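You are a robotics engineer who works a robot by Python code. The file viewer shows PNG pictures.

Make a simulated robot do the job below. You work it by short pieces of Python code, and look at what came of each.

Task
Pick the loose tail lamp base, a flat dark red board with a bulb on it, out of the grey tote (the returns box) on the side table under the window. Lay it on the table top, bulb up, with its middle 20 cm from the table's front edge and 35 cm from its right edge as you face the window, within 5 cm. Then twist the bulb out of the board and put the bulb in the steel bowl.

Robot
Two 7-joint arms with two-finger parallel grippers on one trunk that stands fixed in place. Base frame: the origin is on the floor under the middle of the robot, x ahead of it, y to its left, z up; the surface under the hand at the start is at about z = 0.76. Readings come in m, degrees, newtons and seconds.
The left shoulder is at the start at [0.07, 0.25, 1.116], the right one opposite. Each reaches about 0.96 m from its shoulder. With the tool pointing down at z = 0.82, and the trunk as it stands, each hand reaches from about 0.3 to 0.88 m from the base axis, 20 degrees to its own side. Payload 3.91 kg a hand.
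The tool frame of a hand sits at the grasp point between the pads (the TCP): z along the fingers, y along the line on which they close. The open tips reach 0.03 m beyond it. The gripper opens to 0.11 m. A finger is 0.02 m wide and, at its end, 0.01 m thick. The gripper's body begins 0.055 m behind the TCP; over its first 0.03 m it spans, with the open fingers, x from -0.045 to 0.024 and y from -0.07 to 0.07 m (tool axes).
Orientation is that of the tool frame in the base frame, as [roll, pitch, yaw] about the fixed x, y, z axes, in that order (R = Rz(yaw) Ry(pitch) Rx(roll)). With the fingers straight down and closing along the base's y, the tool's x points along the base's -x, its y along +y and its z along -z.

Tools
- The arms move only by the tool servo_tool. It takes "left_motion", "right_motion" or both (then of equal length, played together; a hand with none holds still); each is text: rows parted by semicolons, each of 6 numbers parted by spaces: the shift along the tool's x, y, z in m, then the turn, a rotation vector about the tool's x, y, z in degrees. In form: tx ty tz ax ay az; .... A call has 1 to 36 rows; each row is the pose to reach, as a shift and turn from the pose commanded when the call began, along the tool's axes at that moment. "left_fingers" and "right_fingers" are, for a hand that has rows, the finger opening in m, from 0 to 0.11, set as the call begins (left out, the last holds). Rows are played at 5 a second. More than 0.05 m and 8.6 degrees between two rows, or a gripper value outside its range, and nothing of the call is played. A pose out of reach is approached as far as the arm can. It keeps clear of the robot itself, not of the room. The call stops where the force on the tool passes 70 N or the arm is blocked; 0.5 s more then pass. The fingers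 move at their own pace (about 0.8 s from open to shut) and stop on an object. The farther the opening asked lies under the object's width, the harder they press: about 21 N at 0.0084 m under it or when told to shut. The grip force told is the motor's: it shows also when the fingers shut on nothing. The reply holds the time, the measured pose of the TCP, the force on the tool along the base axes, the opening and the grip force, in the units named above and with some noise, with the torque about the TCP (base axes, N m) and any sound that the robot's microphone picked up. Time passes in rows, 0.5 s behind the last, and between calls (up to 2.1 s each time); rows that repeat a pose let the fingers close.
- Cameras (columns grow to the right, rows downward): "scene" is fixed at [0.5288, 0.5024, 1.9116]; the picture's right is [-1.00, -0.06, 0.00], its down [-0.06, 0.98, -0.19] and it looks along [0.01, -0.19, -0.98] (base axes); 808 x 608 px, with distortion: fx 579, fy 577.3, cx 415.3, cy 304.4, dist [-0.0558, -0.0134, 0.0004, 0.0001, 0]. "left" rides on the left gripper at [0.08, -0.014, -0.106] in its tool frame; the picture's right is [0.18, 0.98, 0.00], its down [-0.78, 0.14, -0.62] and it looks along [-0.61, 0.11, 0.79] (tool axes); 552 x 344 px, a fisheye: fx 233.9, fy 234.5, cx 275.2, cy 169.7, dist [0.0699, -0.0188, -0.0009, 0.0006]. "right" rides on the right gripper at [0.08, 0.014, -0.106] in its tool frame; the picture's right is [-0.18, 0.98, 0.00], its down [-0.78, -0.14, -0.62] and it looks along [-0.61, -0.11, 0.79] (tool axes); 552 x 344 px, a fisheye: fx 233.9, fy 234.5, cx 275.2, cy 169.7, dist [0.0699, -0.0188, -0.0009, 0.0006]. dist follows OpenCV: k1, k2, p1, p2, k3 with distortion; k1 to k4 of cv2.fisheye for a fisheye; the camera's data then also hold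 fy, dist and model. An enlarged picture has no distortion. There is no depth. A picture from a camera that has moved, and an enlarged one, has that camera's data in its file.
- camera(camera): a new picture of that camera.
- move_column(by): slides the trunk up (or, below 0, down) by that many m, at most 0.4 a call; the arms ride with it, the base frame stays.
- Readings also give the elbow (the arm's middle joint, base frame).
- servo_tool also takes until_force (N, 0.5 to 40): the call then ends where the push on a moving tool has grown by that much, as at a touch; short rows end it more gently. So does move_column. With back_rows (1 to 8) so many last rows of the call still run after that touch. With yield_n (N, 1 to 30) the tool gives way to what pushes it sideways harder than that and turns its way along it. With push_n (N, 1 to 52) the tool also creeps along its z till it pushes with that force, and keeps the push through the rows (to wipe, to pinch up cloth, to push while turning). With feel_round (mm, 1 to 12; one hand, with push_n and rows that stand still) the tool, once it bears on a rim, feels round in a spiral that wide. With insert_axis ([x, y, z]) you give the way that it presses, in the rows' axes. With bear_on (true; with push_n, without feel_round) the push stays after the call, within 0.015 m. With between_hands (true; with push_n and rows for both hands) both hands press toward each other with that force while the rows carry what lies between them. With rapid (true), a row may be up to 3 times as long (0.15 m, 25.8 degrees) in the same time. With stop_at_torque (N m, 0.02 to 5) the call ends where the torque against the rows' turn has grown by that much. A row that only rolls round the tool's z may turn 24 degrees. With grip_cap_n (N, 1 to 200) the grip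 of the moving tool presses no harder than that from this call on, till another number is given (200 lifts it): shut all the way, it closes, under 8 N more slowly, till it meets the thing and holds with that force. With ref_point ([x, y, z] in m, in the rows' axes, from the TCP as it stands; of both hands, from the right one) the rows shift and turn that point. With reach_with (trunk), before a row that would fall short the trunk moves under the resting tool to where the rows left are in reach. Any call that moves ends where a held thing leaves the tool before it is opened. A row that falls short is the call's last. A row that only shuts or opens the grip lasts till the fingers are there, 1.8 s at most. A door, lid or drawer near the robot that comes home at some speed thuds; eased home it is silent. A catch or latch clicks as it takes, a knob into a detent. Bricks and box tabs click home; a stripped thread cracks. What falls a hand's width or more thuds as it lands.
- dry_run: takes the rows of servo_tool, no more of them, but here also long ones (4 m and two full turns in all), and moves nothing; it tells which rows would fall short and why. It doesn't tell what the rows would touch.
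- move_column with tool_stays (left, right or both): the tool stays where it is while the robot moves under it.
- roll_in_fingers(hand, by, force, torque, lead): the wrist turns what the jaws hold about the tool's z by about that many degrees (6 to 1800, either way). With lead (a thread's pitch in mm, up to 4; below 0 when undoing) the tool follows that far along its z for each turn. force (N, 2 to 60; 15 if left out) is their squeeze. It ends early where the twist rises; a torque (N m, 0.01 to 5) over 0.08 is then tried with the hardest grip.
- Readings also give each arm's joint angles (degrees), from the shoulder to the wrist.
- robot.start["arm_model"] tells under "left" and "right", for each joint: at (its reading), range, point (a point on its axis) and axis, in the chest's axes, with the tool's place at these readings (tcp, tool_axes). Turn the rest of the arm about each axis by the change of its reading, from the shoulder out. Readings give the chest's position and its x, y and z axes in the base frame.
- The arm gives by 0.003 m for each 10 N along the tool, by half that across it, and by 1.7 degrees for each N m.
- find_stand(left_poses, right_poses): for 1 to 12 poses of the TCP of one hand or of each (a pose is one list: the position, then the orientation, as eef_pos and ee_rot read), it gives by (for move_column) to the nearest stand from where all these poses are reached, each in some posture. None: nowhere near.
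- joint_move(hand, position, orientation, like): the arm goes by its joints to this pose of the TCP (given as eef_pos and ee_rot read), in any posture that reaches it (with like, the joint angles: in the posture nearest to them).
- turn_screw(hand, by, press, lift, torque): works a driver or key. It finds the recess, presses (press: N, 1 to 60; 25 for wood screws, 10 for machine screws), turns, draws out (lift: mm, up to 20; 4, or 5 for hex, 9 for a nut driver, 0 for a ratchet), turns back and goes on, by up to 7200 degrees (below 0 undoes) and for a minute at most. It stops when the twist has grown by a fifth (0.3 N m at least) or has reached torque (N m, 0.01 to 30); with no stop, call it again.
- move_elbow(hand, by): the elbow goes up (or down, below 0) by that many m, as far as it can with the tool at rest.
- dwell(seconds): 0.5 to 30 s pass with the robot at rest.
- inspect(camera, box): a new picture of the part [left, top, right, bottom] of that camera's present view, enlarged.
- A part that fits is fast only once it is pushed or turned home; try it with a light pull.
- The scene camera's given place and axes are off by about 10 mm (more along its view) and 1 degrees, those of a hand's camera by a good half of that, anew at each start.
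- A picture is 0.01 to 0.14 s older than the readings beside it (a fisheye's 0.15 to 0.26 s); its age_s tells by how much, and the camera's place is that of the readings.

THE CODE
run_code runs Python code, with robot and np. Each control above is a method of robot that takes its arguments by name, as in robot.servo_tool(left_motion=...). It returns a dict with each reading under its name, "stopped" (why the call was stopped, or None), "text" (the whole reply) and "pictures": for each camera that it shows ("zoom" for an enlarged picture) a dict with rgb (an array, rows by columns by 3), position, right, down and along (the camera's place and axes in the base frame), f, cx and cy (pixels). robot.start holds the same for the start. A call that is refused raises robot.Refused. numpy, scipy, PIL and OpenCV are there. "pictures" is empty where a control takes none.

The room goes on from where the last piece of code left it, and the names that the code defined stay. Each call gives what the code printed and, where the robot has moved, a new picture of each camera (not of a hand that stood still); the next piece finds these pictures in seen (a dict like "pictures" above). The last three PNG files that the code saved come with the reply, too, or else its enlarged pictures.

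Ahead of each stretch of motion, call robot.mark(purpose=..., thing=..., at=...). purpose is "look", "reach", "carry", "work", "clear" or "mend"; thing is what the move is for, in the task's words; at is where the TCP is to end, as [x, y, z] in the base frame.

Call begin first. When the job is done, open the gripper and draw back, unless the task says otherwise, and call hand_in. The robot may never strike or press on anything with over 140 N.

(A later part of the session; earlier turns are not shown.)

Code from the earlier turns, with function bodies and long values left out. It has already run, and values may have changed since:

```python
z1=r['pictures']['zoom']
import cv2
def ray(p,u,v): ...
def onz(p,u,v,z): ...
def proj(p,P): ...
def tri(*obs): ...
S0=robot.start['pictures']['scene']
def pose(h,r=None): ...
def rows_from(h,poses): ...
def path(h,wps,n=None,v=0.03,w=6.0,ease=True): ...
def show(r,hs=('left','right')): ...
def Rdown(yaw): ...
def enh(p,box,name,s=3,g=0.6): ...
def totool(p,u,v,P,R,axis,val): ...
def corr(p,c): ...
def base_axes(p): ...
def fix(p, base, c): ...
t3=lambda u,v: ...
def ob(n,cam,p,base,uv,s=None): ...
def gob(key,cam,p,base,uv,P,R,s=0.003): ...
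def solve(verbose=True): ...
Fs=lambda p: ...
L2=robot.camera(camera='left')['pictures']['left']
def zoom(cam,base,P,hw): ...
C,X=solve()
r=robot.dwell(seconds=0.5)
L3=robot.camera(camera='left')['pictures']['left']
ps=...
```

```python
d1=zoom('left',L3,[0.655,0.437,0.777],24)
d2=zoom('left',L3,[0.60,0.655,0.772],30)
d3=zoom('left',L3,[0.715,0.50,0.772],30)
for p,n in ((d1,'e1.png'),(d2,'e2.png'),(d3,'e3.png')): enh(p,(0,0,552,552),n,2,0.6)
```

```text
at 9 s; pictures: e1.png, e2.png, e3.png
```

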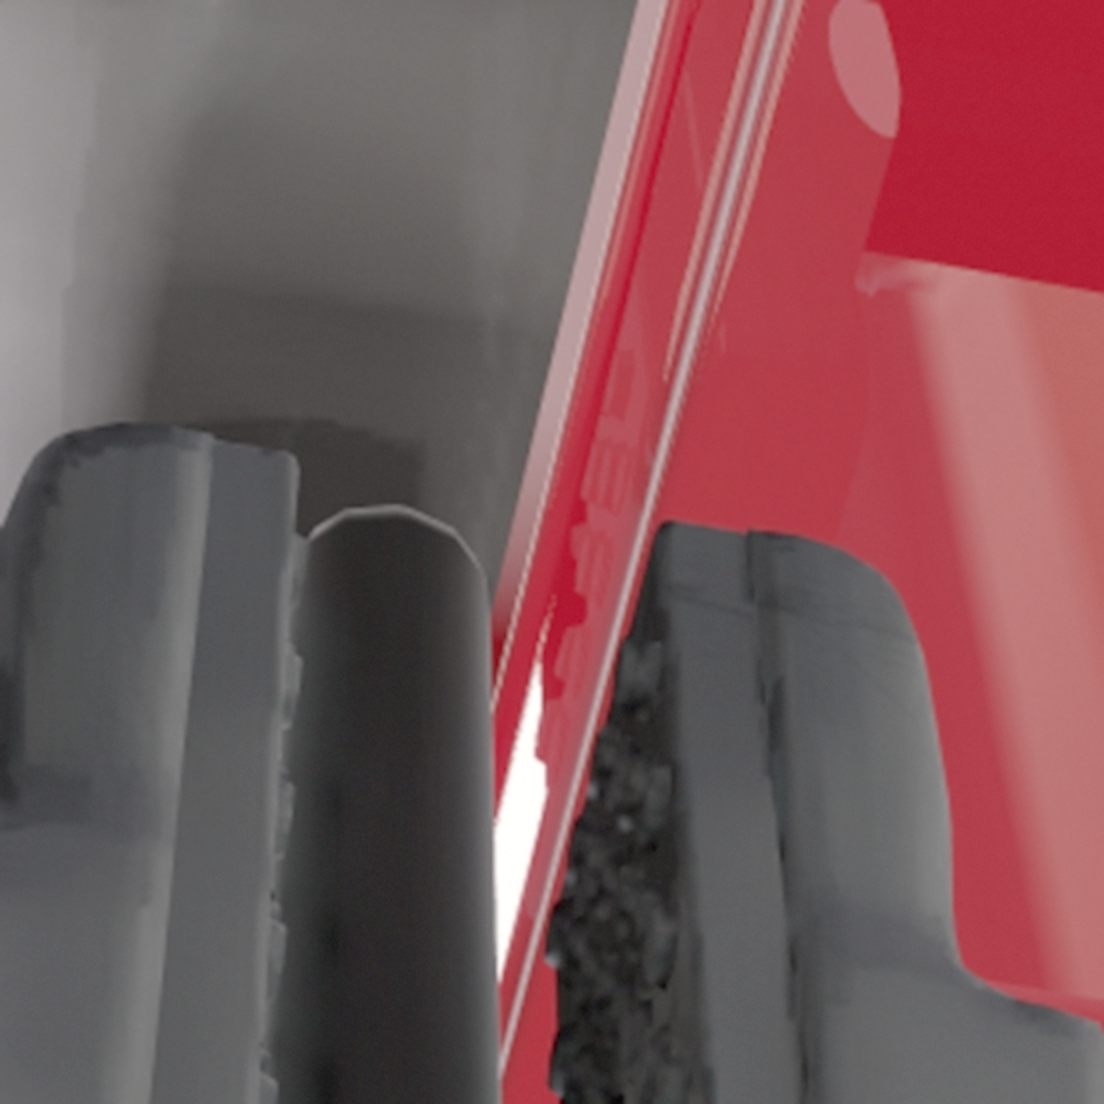

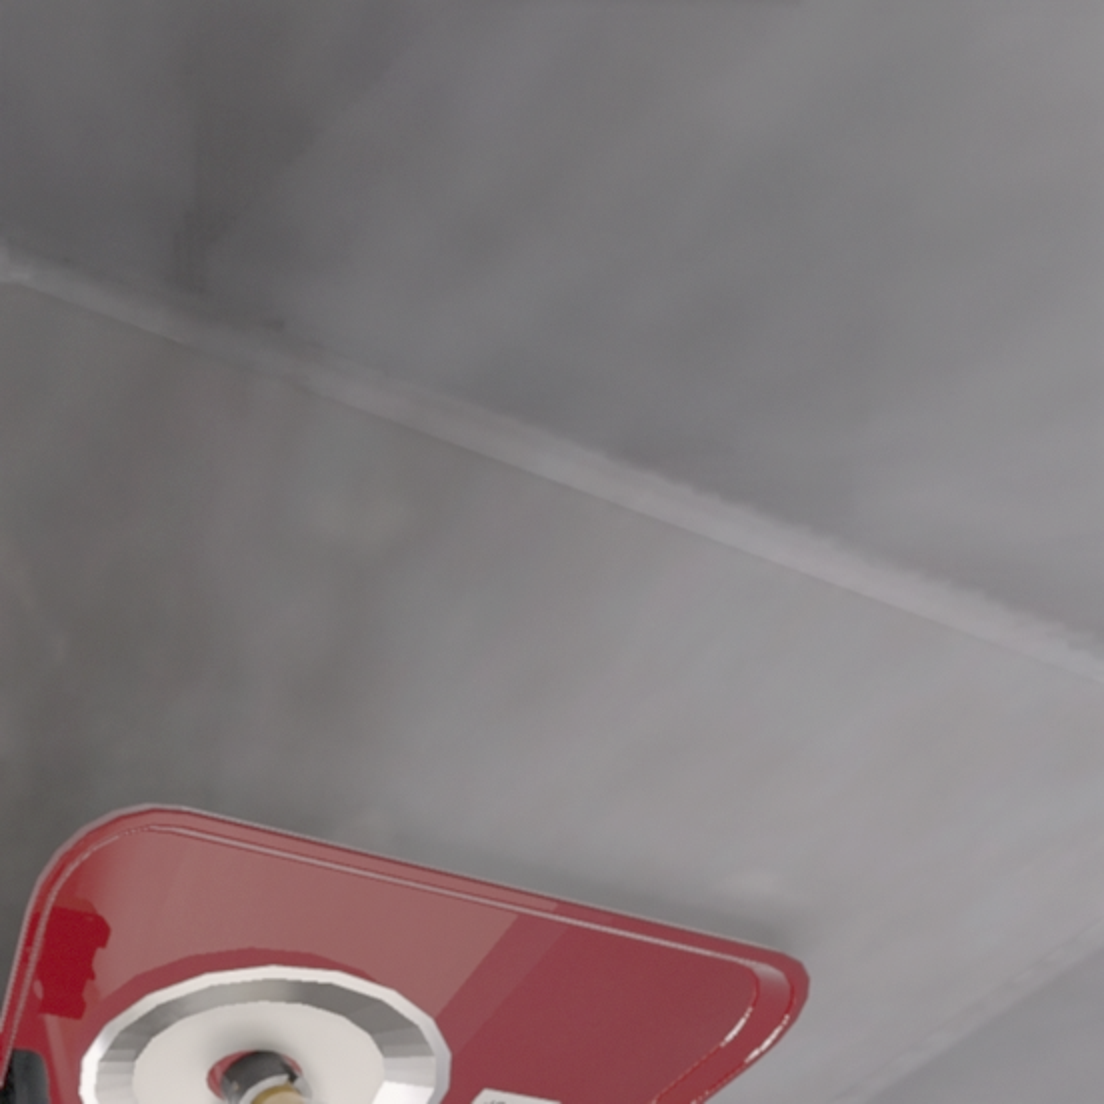

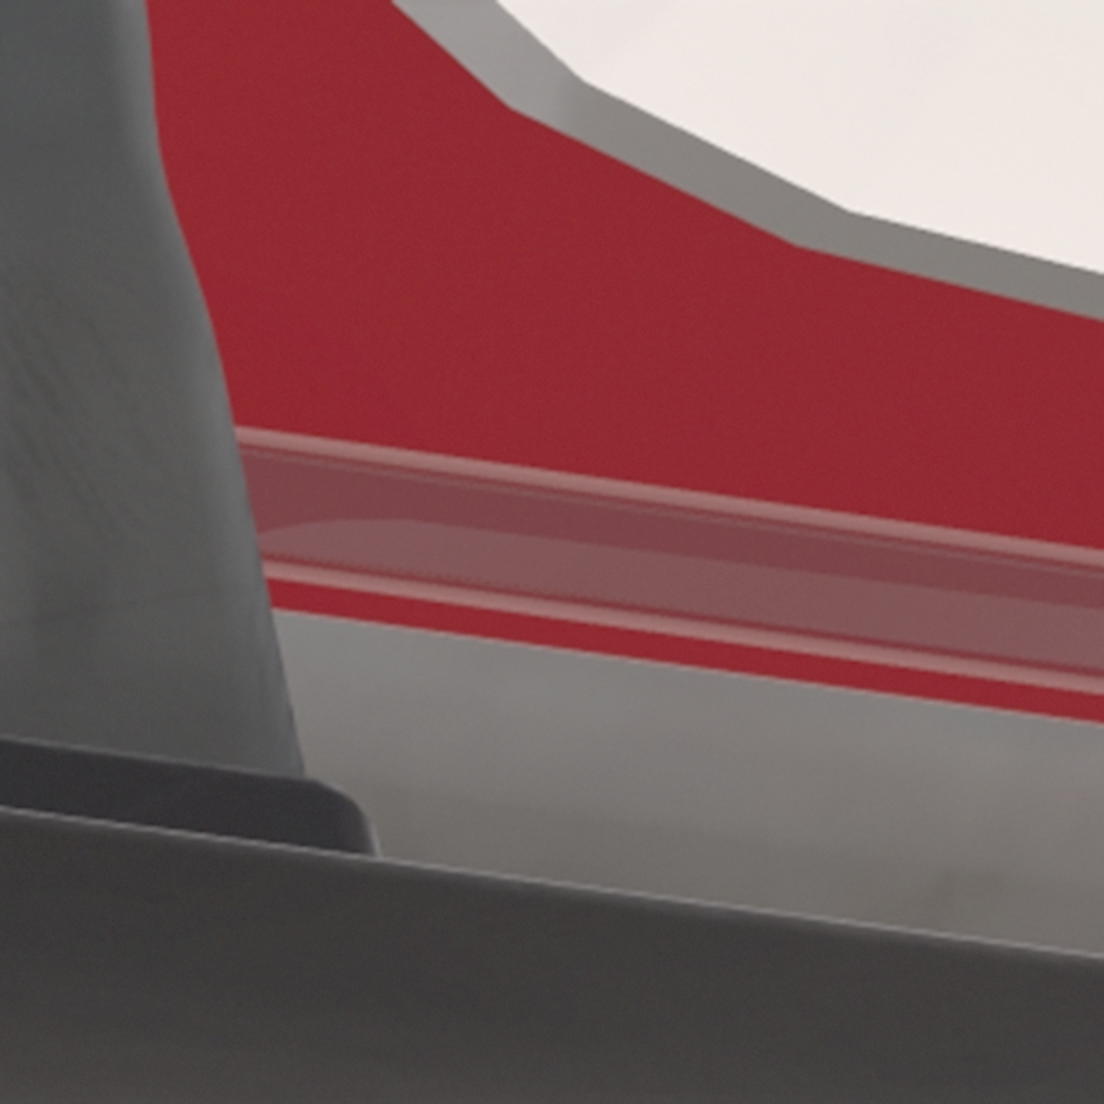

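```python
robot.mark(purpose='mend',thing='tail lamp base',at=[0.660,0.4305,0.814])
g=([0.660,0.4305,0.814],Rdown(180.5));p0,R_=pose('left')
r=robot.servo_tool(left_motion=rows_from('left',[(p0,R_),(p0+[0,0,.0005],R_),(p0+[0,0,.004],R_),g]),left_fingers=0.022);show(r,['left'])
r=robot.servo_tool(left_motion='0 0 0 0 0 0; 0 0 0 0 0 0',left_fingers=0.0);show(r,['left'])
L4=robot.camera(camera='left')['pictures']['left']
c1=zoom('left',L4,[0.665,0.431,0.805],70)
```

```text
t 10.8 stopped None
left [0.6602, 0.4309, 0.8142] [-179.7, 0.2, -179.2] F [0.3, 0.0, -0.1] M [-0.02, 0.02, 0.01] w 0.0217 0.0 q [-64.9, 142.0, 24.2, 78.8, 127.6, -49.6, 15.7] el [0.3691, 0.4887, 1.2357]
{"left joints allow a turn about the tool's z of": [180.0, -160.0]}
t 11.6 stopped None
left [0.6607, 0.4306, 0.8136] [-179.8, 0.2, -179.1] F [-0.3, -0.4, -0.7] M [0.12, 0.02, -0.01] w 0.0085 20.7 q [-65.0, 142.2, 24.2, 78.6, 127.6, -49.8, 15.7] el [0.3682, 0.4894, 1.2344]
{'left_mean force': [0.0, 0.4, 0.1], 'right_mean force': [-0.25, 0.06, 0.19], "left joints allow a turn about the tool's z of": [180.0, -160.0]}
at 12 s; pictures: scene, left, 050_zoom.png
```

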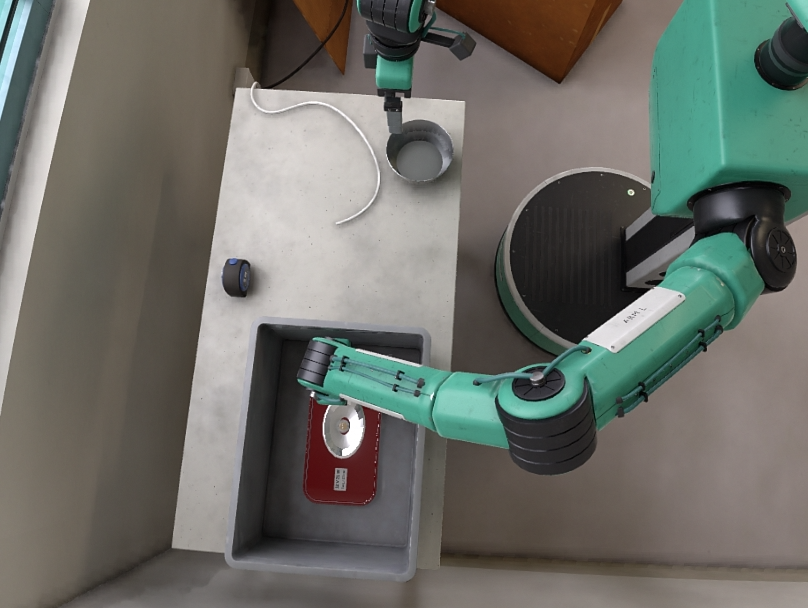

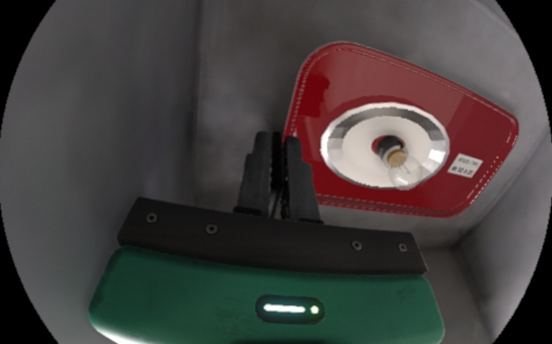

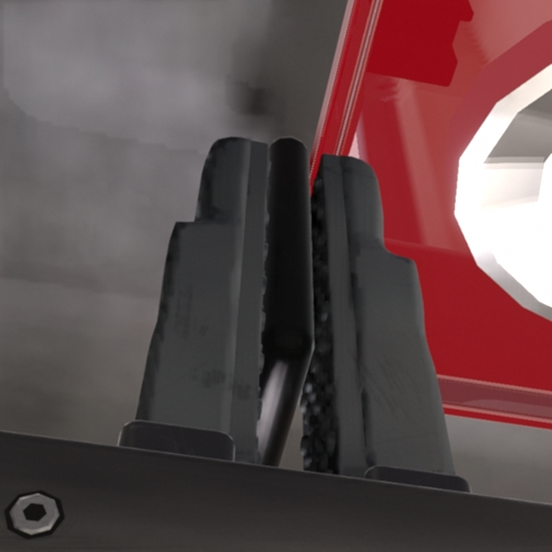

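```python
robot.mark(purpose='carry',thing='tail lamp base',at=[0.54,0.195,0.81])
pg,Rg=pose('left')
ps=path('left',[([0.659,0.432,0.865],None)],v=0.012)
r=robot.servo_tool(left_motion=rows_from('left',ps));show(r,['left'])
L5=robot.camera(camera='left')['pictures']['left']
c1=zoom('left',L5,[0.665,0.431,0.855],70)
```

```text
t 13.5 stopped None
left [0.6563, 0.4327, 0.865] [-179.4, 0.0, -179.5] F [-0.3, 0.0, -2.6] M [-0.2, -0.01, 0.02] w 0.0085 21.1 q [-60.0, 139.4, 26.8, 80.6, 125.5, -55.8, 16.3] el [0.3492, 0.5037, 1.2564]
{"left joints allow a turn about the tool's z of": [190.0, -160.0]}
at 13 s; pictures: scene, left, 054_zoom.png
```

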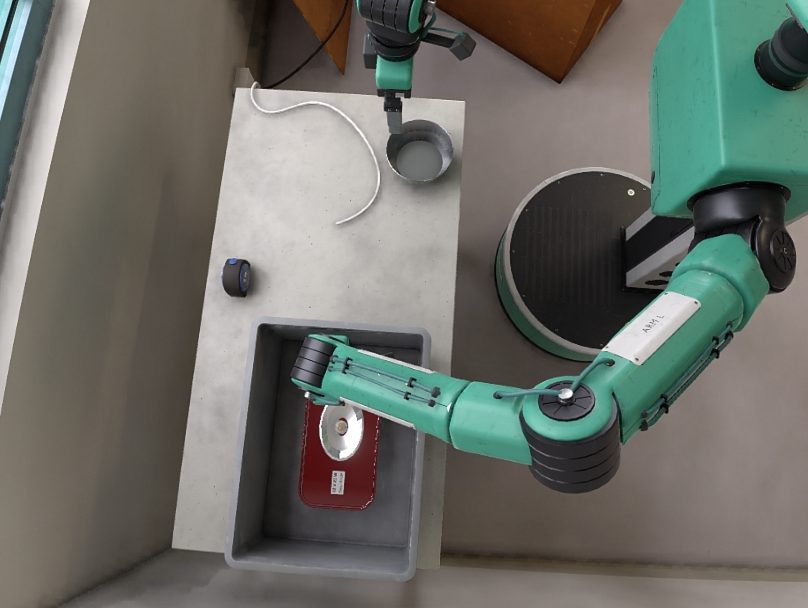

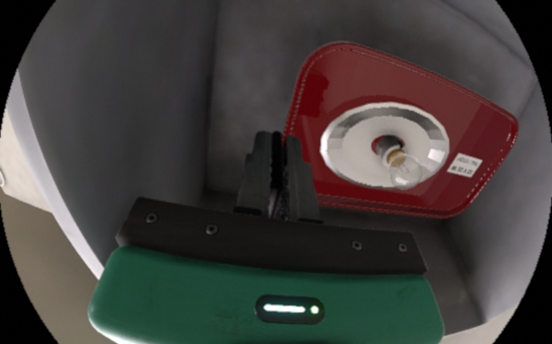

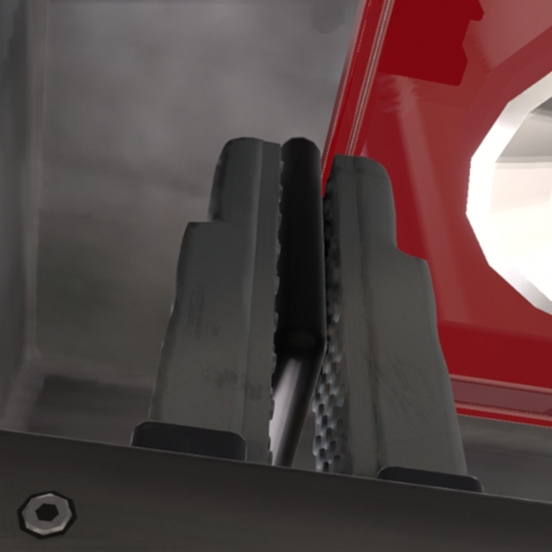

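```python
L4f=fix(L4,L4,C[1])
def redmask(im):
    im=im.astype(int);return ((im[...,0]>1.6*im[...,1])&(im[...,0]>1.4*im[...,2])&(im[...,0]>45)&(im[...,1]<1.35*im[...,2]+4)).astype(np.uint8)
def boardrect(p,z):
    m=cv2.morphologyEx(redmask(p['rgb']),cv2.MORPH_CLOSE,np.ones((5,5),np.uint8))
    c=max(cv2.findContours(m,cv2.RETR_EXTERNAL,cv2.CHAIN_APPROX_NONE)[0],key=cv2.contourArea)[:,0]
    P=np.array([onz(p,u,v,z)[:2] for u,v in c]);return cv2.minAreaRect((P*1000).astype(np.float32))
print(boardrect(L4f,0.778),boardrect(Fs(z1),0.778),boardrect(fix(L2,L2,C[1]),0.778))
rc=boardrect(L4f,0.778);cb=Rg.inv().apply(np.r_[np.array(rc[0])/1000,0.778]-pg);print(cb)
Rt=Rdown(91);pt=np.array([0.656,0.200,0])-Rt.apply(cb);print(pt)
W=[([0.655,0.432,0.985],Rdown(180.5)),([0.635,0.385,1.03],Rdown(165)),([0.565,0.24,1.025],Rdown(108)),([pt[0],pt[1],0.965],Rt),([pt[0],pt[1],0.91],Rt)]
ps=path('left',W,v=0.03,w=6.5);print(len(ps))
cs=[cb+[a*.068,b*.116,0.018] for a in(-1,1) for b in(-1,1)]
for p,R in ps:
    Q=p+R.apply(cs);print(p,'ymax %.3f ymin %.3f xmax %.3f z %.3f'%(Q[:,1].max(),Q[:,1].min(),Q[:,0].max(),Q[:,2].min()))
print(robot.dry_run(left_motion=rows_from('left',ps))['text'])
```

```text
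((647.3558349609375, 546.51708984375), (133.1834259033203, 227.48397827148438), 0.8888539671897888) ((649.6500244140625, 551.1309814453125), (136.05502319335938, 230.36949157714844), 0.10108838230371475) ((648.552978515625, 548.9003295898438), (134.61444091796875, 228.30967712402344), 0.13021790981292725)
[0.0116 0.1162 0.0352]
[0.54   0.1863 0.0352]
26
[0.6563 0.4327 0.8684] ymax 0.665 ymin 0.432 xmax 0.713 z 0.813
[0.6563 0.4327 0.8783] ymax 0.665 ymin 0.432 xmax 0.713 z 0.823
[0.6562 0.4327 0.8943] ymax 0.665 ymin 0.432 xmax 0.713 z 0.839
[0.6561 0.4326 0.9155] ymax 0.665 ymin 0.432 xmax 0.712 z 0.861
[0.6559 0.4325 0.9406] ymax 0.665 ymin 0.432 xmax 0.712 z 0.886
[0.6555 0.4323 0.9665] ymax 0.665 ymin 0.432 xmax 0.712 z 0.913
[0.6547 0.4314 0.9894] ymax 0.665 ymin 0.431 xmax 0.714 z 0.936
[0.6478 0.4151 1.0131] ymax 0.655 ymin 0.409 xmax 0.732 z 0.960
[0.6377 0.3911 1.0288] ymax 0.635 ymin 0.379 xmax 0.745 z 0.976
[0.6296 0.3732 1.03  ] ymax 0.619 ymin 0.355 xmax 0.760 z 0.977
[0.622  0.3568 1.0299] ymax 0.601 ymin 0.333 xmax 0.773 z 0.977
[0.6145 0.3411 1.0297] ymax 0.581 ymin 0.312 xmax 0.784 z 0.977
[0.6071 0.3259 1.0294] ymax 0.558 ymin 0.291 xmax 0.794 z 0.976
[0.5997 0.3108 1.0289] ymax 0.533 ymin 0.272 xmax 0.802 z 0.976
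[0.5922 0.2958 1.0283] ymax 0.506 ymin 0.253 xmax 0.807 z 0.975
[0.5847 0.2806 1.0276] ymax 0.475 ymin 0.234 xmax 0.809 z 0.974
[0.577  0.265  1.0267] ymax 0.443 ymin 0.215 xmax 0.809 z 0.974
[0.5692 0.2488 1.0256] ymax 0.407 ymin 0.196 xmax 0.806 z 0.972
[0.5605 0.2305 1.0219] ymax 0.368 ymin 0.176 xmax 0.799 z 0.969
[0.5495 0.2068 1.0033] ymax 0.324 ymin 0.151 xmax 0.788 z 0.950
[0.5412 0.189  0.9772] ymax 0.284 ymin 0.133 xmax 0.777 z 0.924
[0.54   0.1863 0.9553] ymax 0.270 ymin 0.130 xmax 0.773 z 0.902
[0.54   0.1863 0.9365] ymax 0.270 ymin 0.130 xmax 0.773 z 0.883
[0.54   0.1863 0.9221] ymax 0.270 ymin 0.130 xmax 0.773 z 0.869
[0.54   0.1863 0.913 ] ymax 0.270 ymin 0.130 xmax 0.773 z 0.860
[0.54   0.1863 0.91  ] ymax 0.270 ymin 0.130 xmax 0.773 z 0.857
every row is in reach
at 13 s; pictures: scene
```

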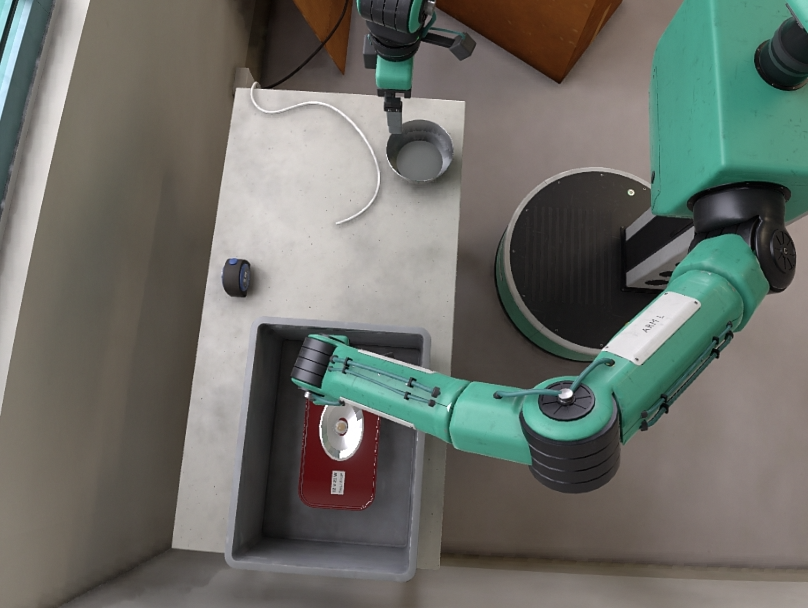

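```python
robot.mark(purpose='carry',thing='tail lamp base',at=[0.54,0.187,0.81])
r=robot.servo_tool(left_motion=rows_from('left',ps));show(r)
L6=robot.camera(camera='left')['pictures']['left'];R6=robot.camera(camera='right')['pictures']['right']
c1=zoom('left',L6,[0.69,0.13,0.77],60)
c2=zoom('right',R6,[0.65,0.15,0.80],80)
```

```text
t 19.5 stopped None
left [0.5428, 0.1859, 0.9076] [179.8, -0.1, 91.3] F [-0.4, -0.1, -2.4] M [-0.04, 0.18, -0.01] w 0.0085 20.5 q [-58.1, 146.6, 46.1, 110.7, 108.3, -59.3, -26.6] el [0.3705, 0.4606, 1.2851]
right [0.5787, 0.0105, 1.1029] [-179.9, 0.0, 179.9] F [0.3, 0.4, 0.8] M [0.0, 0.01, 0.0] w 0.1099 0.1 q [106.9, 14.7, -86.0, 85.3, -74.4, 99.4, -107.5] el [0.4473, -0.3317, 1.2321]
{"left joints allow a turn about the tool's z of": [140.0, -200.0]}
at 20 s; pictures: scene, left, 061_zoom.png, 062_zoom.png
```

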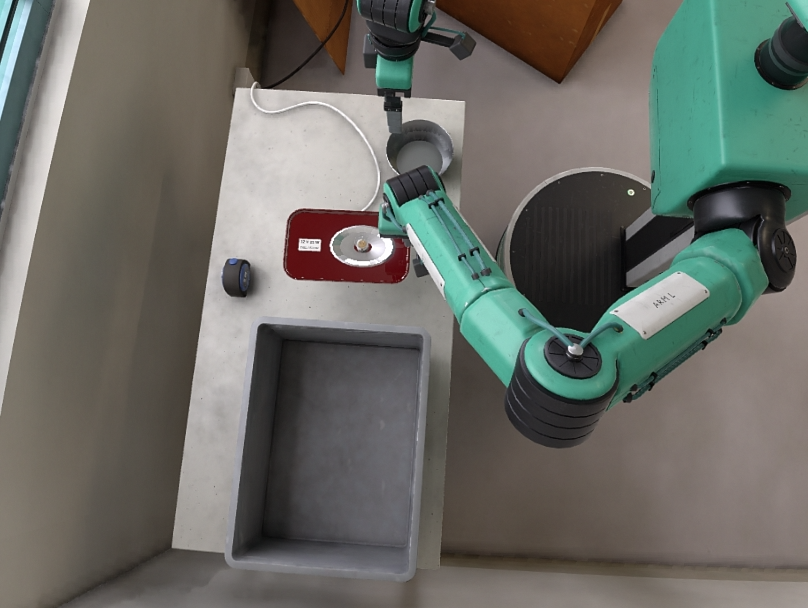

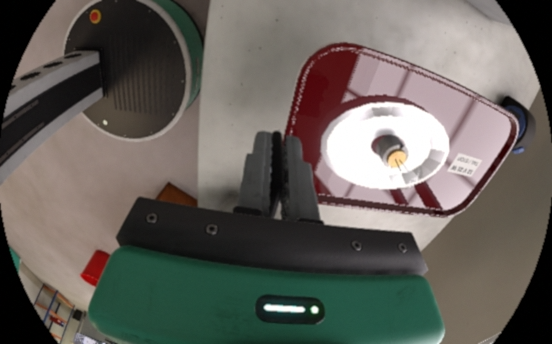

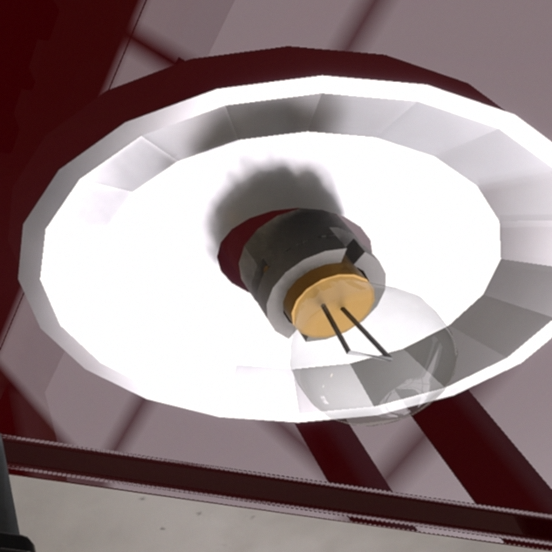

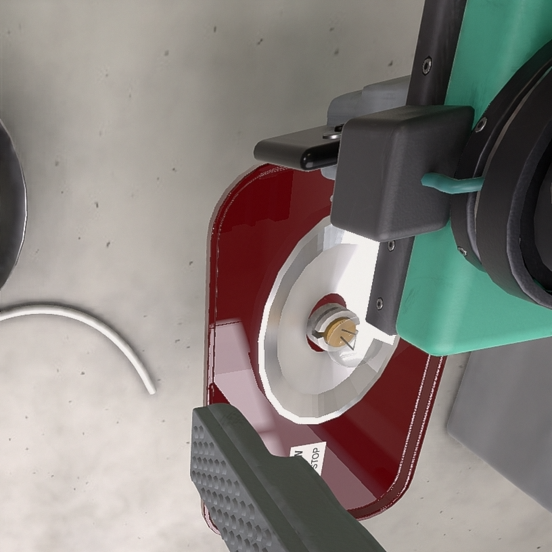

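```python
C2=fix(c2,R6,C[2])
e=onz(C2,209,340,0.871);cab=onz(C2,155,393,0.759);print(e,cab)
S6=seen['scene'];print(boardrect(Fs(S6),0.871))
if e[1]-cab[1]>0.006:
    r=robot.move_column(by=-0.088);show(r)
    R7=robot.camera(camera='right')['pictures']['right']
    c2=zoom('right',R7,[0.65,0.12,0.77],70)
```

```text
[0.63   0.1281 0.871 ] [0.7074 0.1216 0.759 ]
((662.830810546875, 198.07345581054688), (227.7783966064453, 135.0276641845703), 1.8627740144729614)
t 21.2 stopped None
left [0.5423, 0.186, 0.8217] [179.7, -0.2, 91.3] F [-0.2, -0.3, -1.5] M [-0.01, 0.21, 0.03] w 0.0085 20.8 q [-58.4, 146.3, 46.7, 110.6, 108.1, -59.8, -26.6] el [0.366, 0.4602, 1.1973]
right [0.5774, 0.0084, 1.0159] [-179.9, 0.0, 179.9] F [-0.7, 0.6, -0.4] M [-0.02, -0.04, 0.0] w 0.1099 0.0 q [106.9, 14.8, -86.0, 85.3, -74.4, 99.4, -107.5] el [0.4467, -0.3327, 1.1421]
at 21 s; pictures: scene, right, left, 066_zoom.png
```

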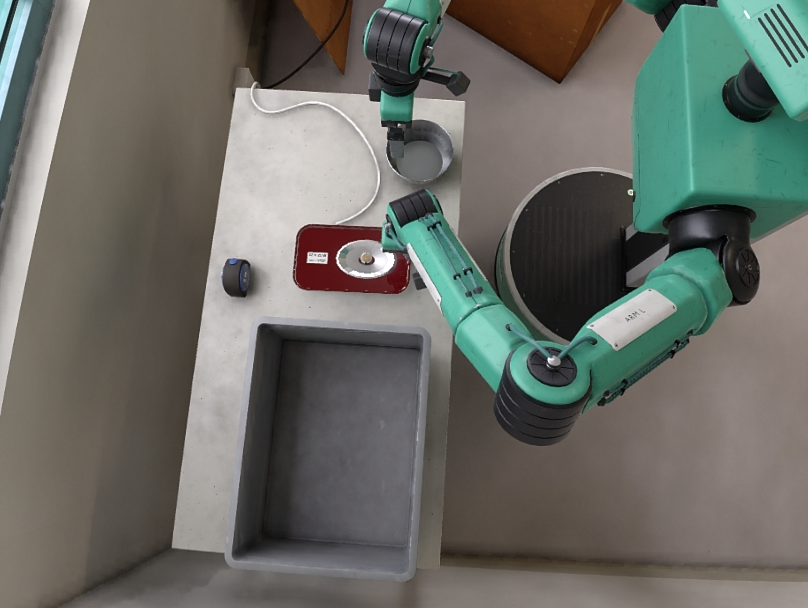

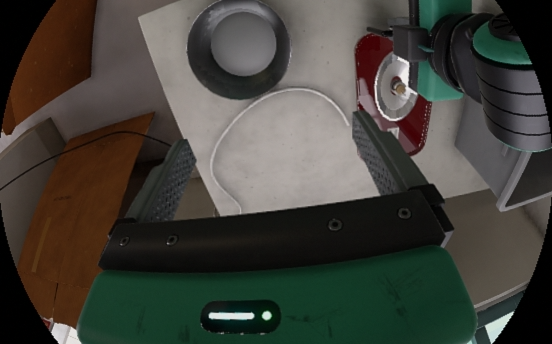

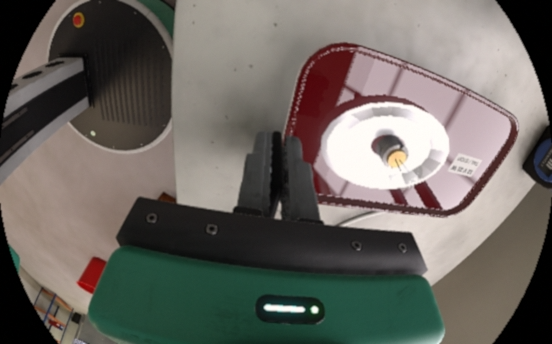

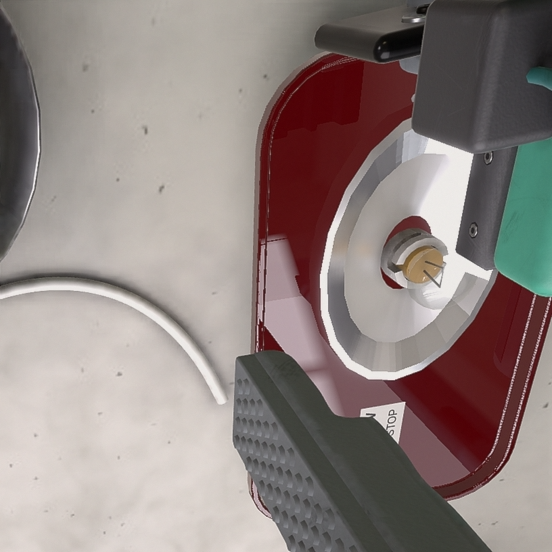

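```python
C2=fix(c2,R7,C[2]);print(onz(C2,251,350,0.768),onz(C2,249,490,0.768),onz(C2,227,403,0.759))
p0,R_=pose('left')
ps=[(p0+[-0.001*min(i,3)/3,0.002*min(i,3)/3,-0.0015*i],R_) for i in range(1,14)]
r=robot.servo_tool(left_motion=rows_from('left',ps),until_force=3.0);show(r,['left'])
R7=robot.camera(camera='right')['pictures']['right']
c2=zoom('right',R7,[0.65,0.12,0.77],70)
s7=robot.inspect(camera='scene',box=[280,195,430,305])['pictures']['zoom']
print(boardrect(Fs(s7),0.773))
```

```text
[0.674  0.1325 0.768 ] [0.761  0.1355 0.768 ] [0.7073 0.1238 0.759 ]
t 23.6 stopped stopped in row 10 (left hand): the force on the tool changed by as much as was asked; the commanded pose now lies on the row's line, as far along as the tool got
left [0.5405, 0.1866, 0.8104] [179.9, -0.1, 91.4] F [0.2, -0.7, -2.1] M [-0.06, 0.19, -0.04] w 0.0085 20.7 q [-59.2, 146.3, 45.9, 110.8, 107.0, -58.7, -26.2] el [0.3714, 0.462, 1.1938]
{"left joints allow a turn about the tool's z of": [140.0, -200.0], 'stopped in row 10 (left hand)': "the force on the tool changed by as much as was asked; the commanded pose now lies on the row's line, as far along as the tool got"}
((661.3028564453125, 201.9722442626953), (229.9637451171875, 135.52711486816406), 1.4931954145431519)
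at 24 s; pictures: scene, left, 070_zoom.png, 071_zoom.png
```

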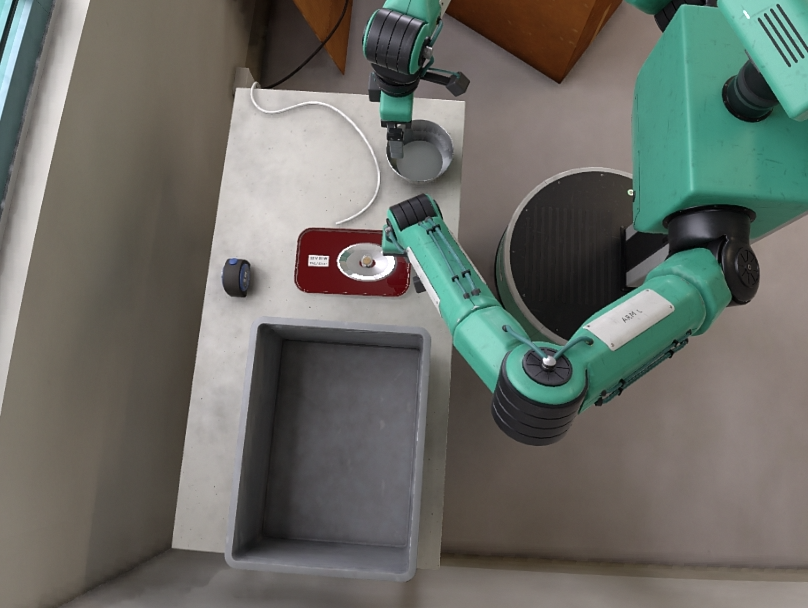

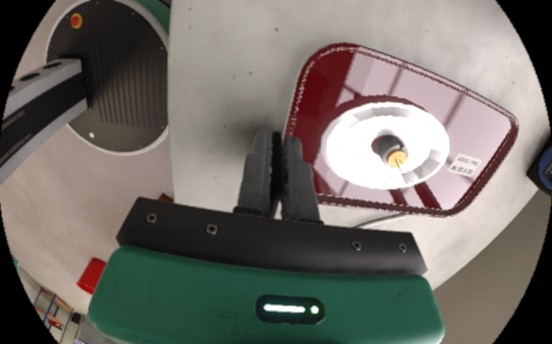

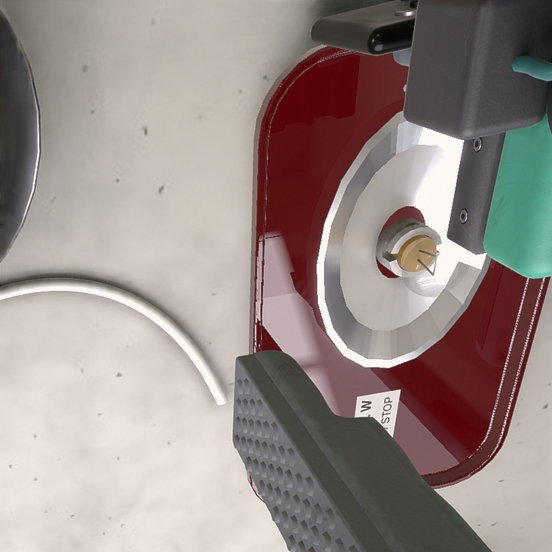

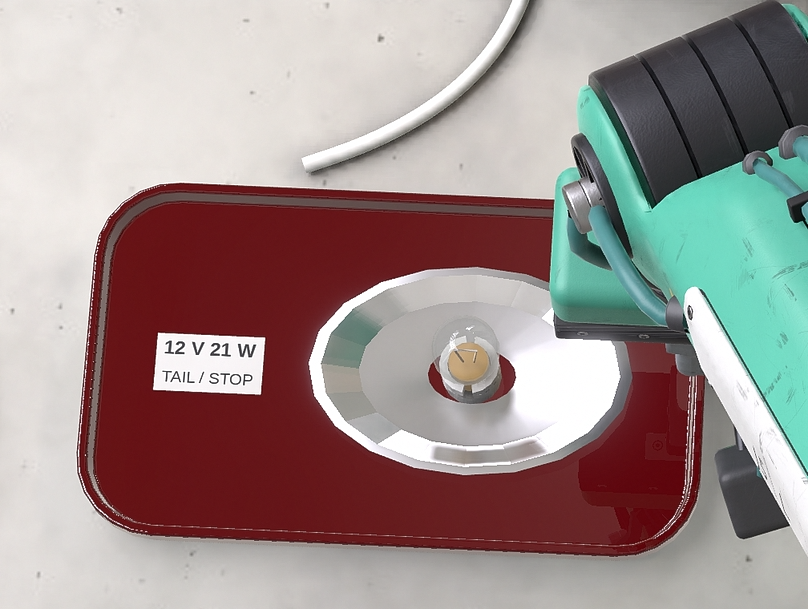

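```python
B=[0.633,0.201,0.787]
L7=robot.camera(camera='left')['pictures']['left']
g1=zoom('right',fix(R7,R7,C[2]),B,18)
g2=zoom('left',fix(L7,L7,C[1]),B,30)
g3=zoom('scene',Fs(S0),B,18)
for p,n in ((g1,'e1.png'),(g2,'e2.png'),(g3,'e3.png')): enh(p,(0,0,p['rgb'].shape[1],p['rgb'].shape[0]),n,1,0.7)
```

```text
at 24 s; pictures: e1.png, e2.png, e3.png
```

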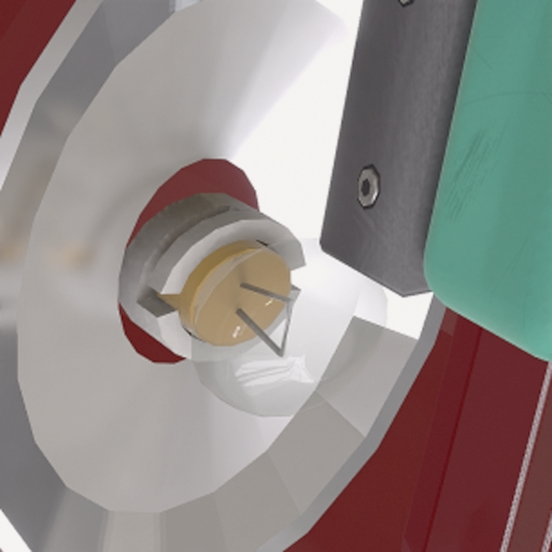

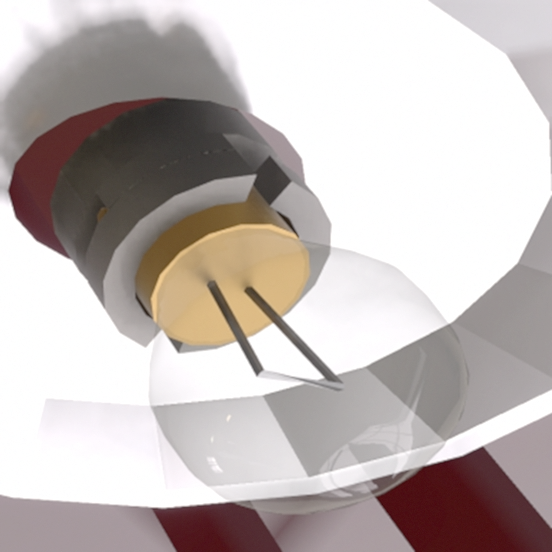

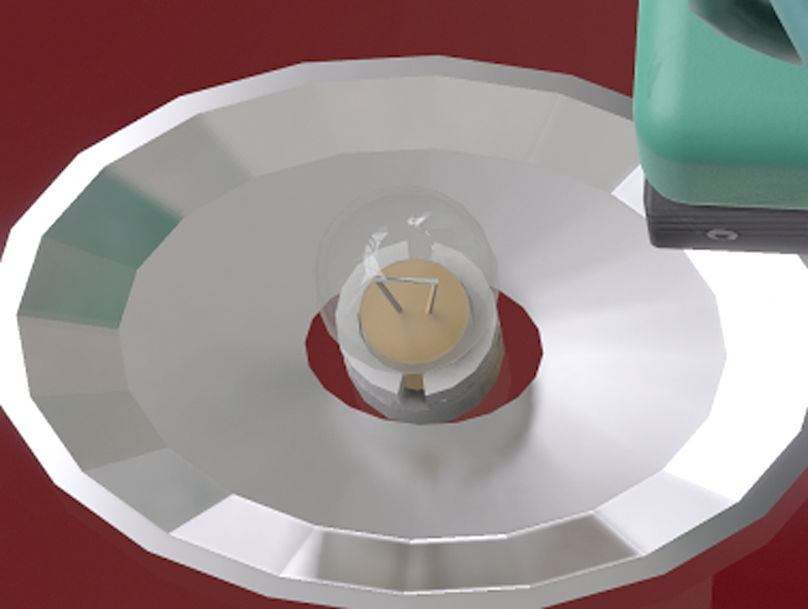

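```python
ob('cap2',2,g1,R7,(243,299));ob('cap2',1,g2,L7,(230,285));ob('cap2',0,g3,S0,(414,313))
ob('filA',2,g1,R7,(292,301));ob('filA',1,g2,L7,(260,374));ob('filA',0,g3,S0,(436,283))
ob('filB',2,g1,R7,(282,354));ob('filB',1,g2,L7,(341,385));ob('filB',0,g3,S0,(376,278))
ob('glass2',2,g1,R7,(289,323),.004);ob('glass2',1,g2,L7,(309,378),.004);ob('glass2',0,g3,S0,(407,278))
ob('cab',2,c2,R7,(222,404))
C,X=solve(False);print(C)
for k in ('cap2','filA','filB','glass2','FR','BR','FL','cab'): print(k,X[k])
G=X['glass2']
pl=path('left',[([0.538,0.19,0.875],None),([0.40,0.34,0.96],None)],v=0.028)
pr=path('right',[([0.625,0.17,0.935],Rdown(135)),([G[0],G[1],0.872],Rdown(125))],v=0.026)
print(len(pl),len(pr))
pl=[pose('left')]*3+pl; d=8
pr=[pose('right')]*d+pr; pl=pl+[pl[-1]]*(len(pr)-len(pl))
for a,b in zip(pl,pr): print(a[0],b[0],round(np.linalg.norm((a[0]-b[0])[:2]),3),round(np.linalg.norm((a[0]-b[0]-b[1].apply([.09,.014,0]))[:2]),3))
print(robot.dry_run(left_motion=rows_from('left',pl),right_motion=rows_from('right',pr))['text'])
ex=[([G[0],G[1],0.815],Rdown(125)),([G[0],G[1],0.815],Rdown(170)),([G[0],G[1],0.815],Rdown(225)),([G[0],G[1],0.90],Rdown(225)),([0.545,-0.03,0.90],Rdown(200)),([0.545,-0.03,0.80],Rdown(200))]
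print(robot.dry_run(left_motion=rows_from('left',pl+[pl[-1]]*6),right_motion=rows_from('right',pr+ex))['text'])
```

```text
[[ 0.003   0.0014  0.0231  0.0055  0.0081 -0.0113]
 [-0.001  -0.0004 -0.0078  0.0047  0.0028 -0.0148]
 [ 0.0041  0.0026  0.0041 -0.0047  0.0014 -0.0059]]
cap2 [0.6324 0.1999 0.7853]
filA [0.6283 0.1995 0.8003]
filB [0.6365 0.1997 0.8001]
glass2 [0.6324 0.2    0.8007]
FR [ 0.4554 -0.1788  0.7572]
BR [ 0.9538 -0.1763  0.7572]
FL [0.45   0.771  0.7569]
cab [0.704  0.1211 0.7605]
14 14
[0.5405 0.1866 0.8104] [0.5777 0.0093 1.015 ] 0.181 0.171
[0.5405 0.1866 0.8104] [0.5777 0.0093 1.015 ] 0.181 0.171
[0.5405 0.1866 0.8104] [0.5777 0.0093 1.015 ] 0.181 0.171
[0.5405 0.1866 0.8156] [0.5777 0.0093 1.015 ] 0.181 0.171
[0.5402 0.1869 0.8313] [0.5777 0.0093 1.015 ] 0.182 0.172
[0.5394 0.1881 0.8556] [0.5777 0.0093 1.015 ] 0.183 0.173
[0.5379 0.1901 0.8759] [0.5777 0.0093 1.015 ] 0.185 0.174
[0.5341 0.1946 0.8911] [0.5777 0.0093 1.015 ] 0.19 0.177
[0.5266 0.2029 0.9056] [0.5791 0.014  1.0147] 0.196 0.177
[0.5157 0.215  0.9191] [0.5834 0.0278 1.0133] 0.199 0.168
[0.5014 0.2305 0.9312] [0.59   0.0494 1.0093] 0.202 0.153
[0.4841 0.2492 0.9416] [0.597  0.0723 1.0025] 0.21 0.144
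[0.464 0.271 0.95 ] [0.6033 0.0935 0.9936] 0.226 0.146
[0.4412 0.2955 0.9561] [0.6091 0.1131 0.9829] 0.248 0.161
[0.4191 0.3194 0.9592] [0.6143 0.1309 0.9708] 0.271 0.181
[0.4049 0.3347 0.9599] [0.6189 0.1471 0.9577] 0.285 0.194
[0.4  0.34 0.96] [0.6228 0.1617 0.9439] 0.285 0.197
[0.4  0.34 0.96] [0.6262 0.1746 0.9293] 0.28 0.196
[0.4  0.34 0.96] [0.629  0.1857 0.9098] 0.276 0.197
[0.4  0.34 0.96] [0.6311 0.1941 0.8893] 0.273 0.199
[0.4  0.34 0.96] [0.6321 0.1986 0.8763] 0.272 0.2
[0.4  0.34 0.96] [0.6324 0.2    0.872 ] 0.271 0.201
every row is in reach
every row is in reach
at 24 s; pictures: scene
```

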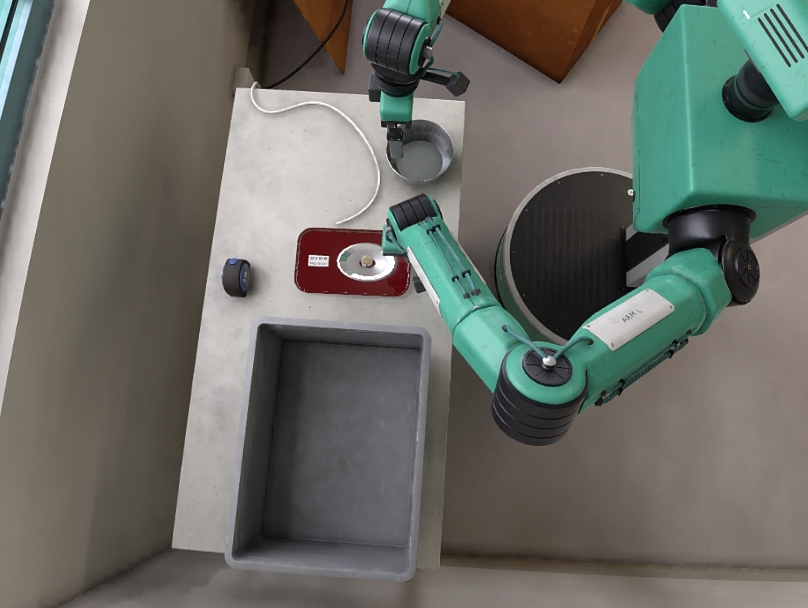

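```python
robot.mark(purpose='clear',thing='tail lamp base',at=[0.40,0.34,0.96])
pl=[pose('left')]*2+path('left',[([0.539,0.189,0.88],None),([0.40,0.34,0.96],None)],v=0.03)
r=robot.servo_tool(left_motion=rows_from('left',pl),left_fingers=0.032);show(r,['left'])
if r['stopped'] is None:
    s8=zoom('scene',Fs(S0),B,18)
    robot.mark(purpose='reach',thing='bulb',at=[G[0],G[1],0.819])
    pr=path('right',[([0.625,0.17,0.93],Rdown(135)),([G[0],G[1],0.868],Rdown(125))],v=0.028)
    r=robot.servo_tool(right_motion=rows_from('right',pr),right_fingers=0.045);show(r)
    R8=robot.camera(camera='right')['pictures']['right'];L8=robot.camera(camera='left')['pictures']['left']
    h1=zoom('right',fix(R8,R8,C[2]),G+[0,0,.01],50)
    h2=zoom('left',fix(L8,L8,C[1]),G,25)
```

```text
t 27.4 stopped None
left [0.402, 0.3408, 0.9582] [179.6, 0.0, 91.4] F [-1.1, 0.1, 0.0] M [0.03, 0.0, -0.01] w 0.0323 0.1 q [-27.3, 110.9, 41.9, 130.4, 111.9, -87.3, -36.7] el [0.1554, 0.6229, 1.1588]
{"left joints allow a turn about the tool's z of": [130.0, -230.0]}
t 31.4 stopped None
left [0.4027, 0.3421, 0.9584] [179.7, -0.1, 91.4] F [-0.8, -1.2, 0.1] M [-0.04, 0.0, 0.02] w 0.0323 0.0 q [-27.4, 111.0, 41.9, 130.4, 111.9, -87.4, -36.6] el [0.1561, 0.619, 1.1587]
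right [0.6306, 0.2, 0.8685] [-180.0, 0.2, 125.1] F [-0.4, 0.6, -0.1] M [0.01, 0.01, 0.0] w 0.0447 0.1 q [96.7, -15.0, -96.2, 49.7, -80.2, 88.2, -60.7] el [0.4461, -0.1276, 1.0703]
{"right joints allow a turn about the tool's z of": [240.0, -110.0]}
at 31 s; pictures: scene, right, left, 081_zoom.png, 085_zoom.png, 086_zoom.png
```

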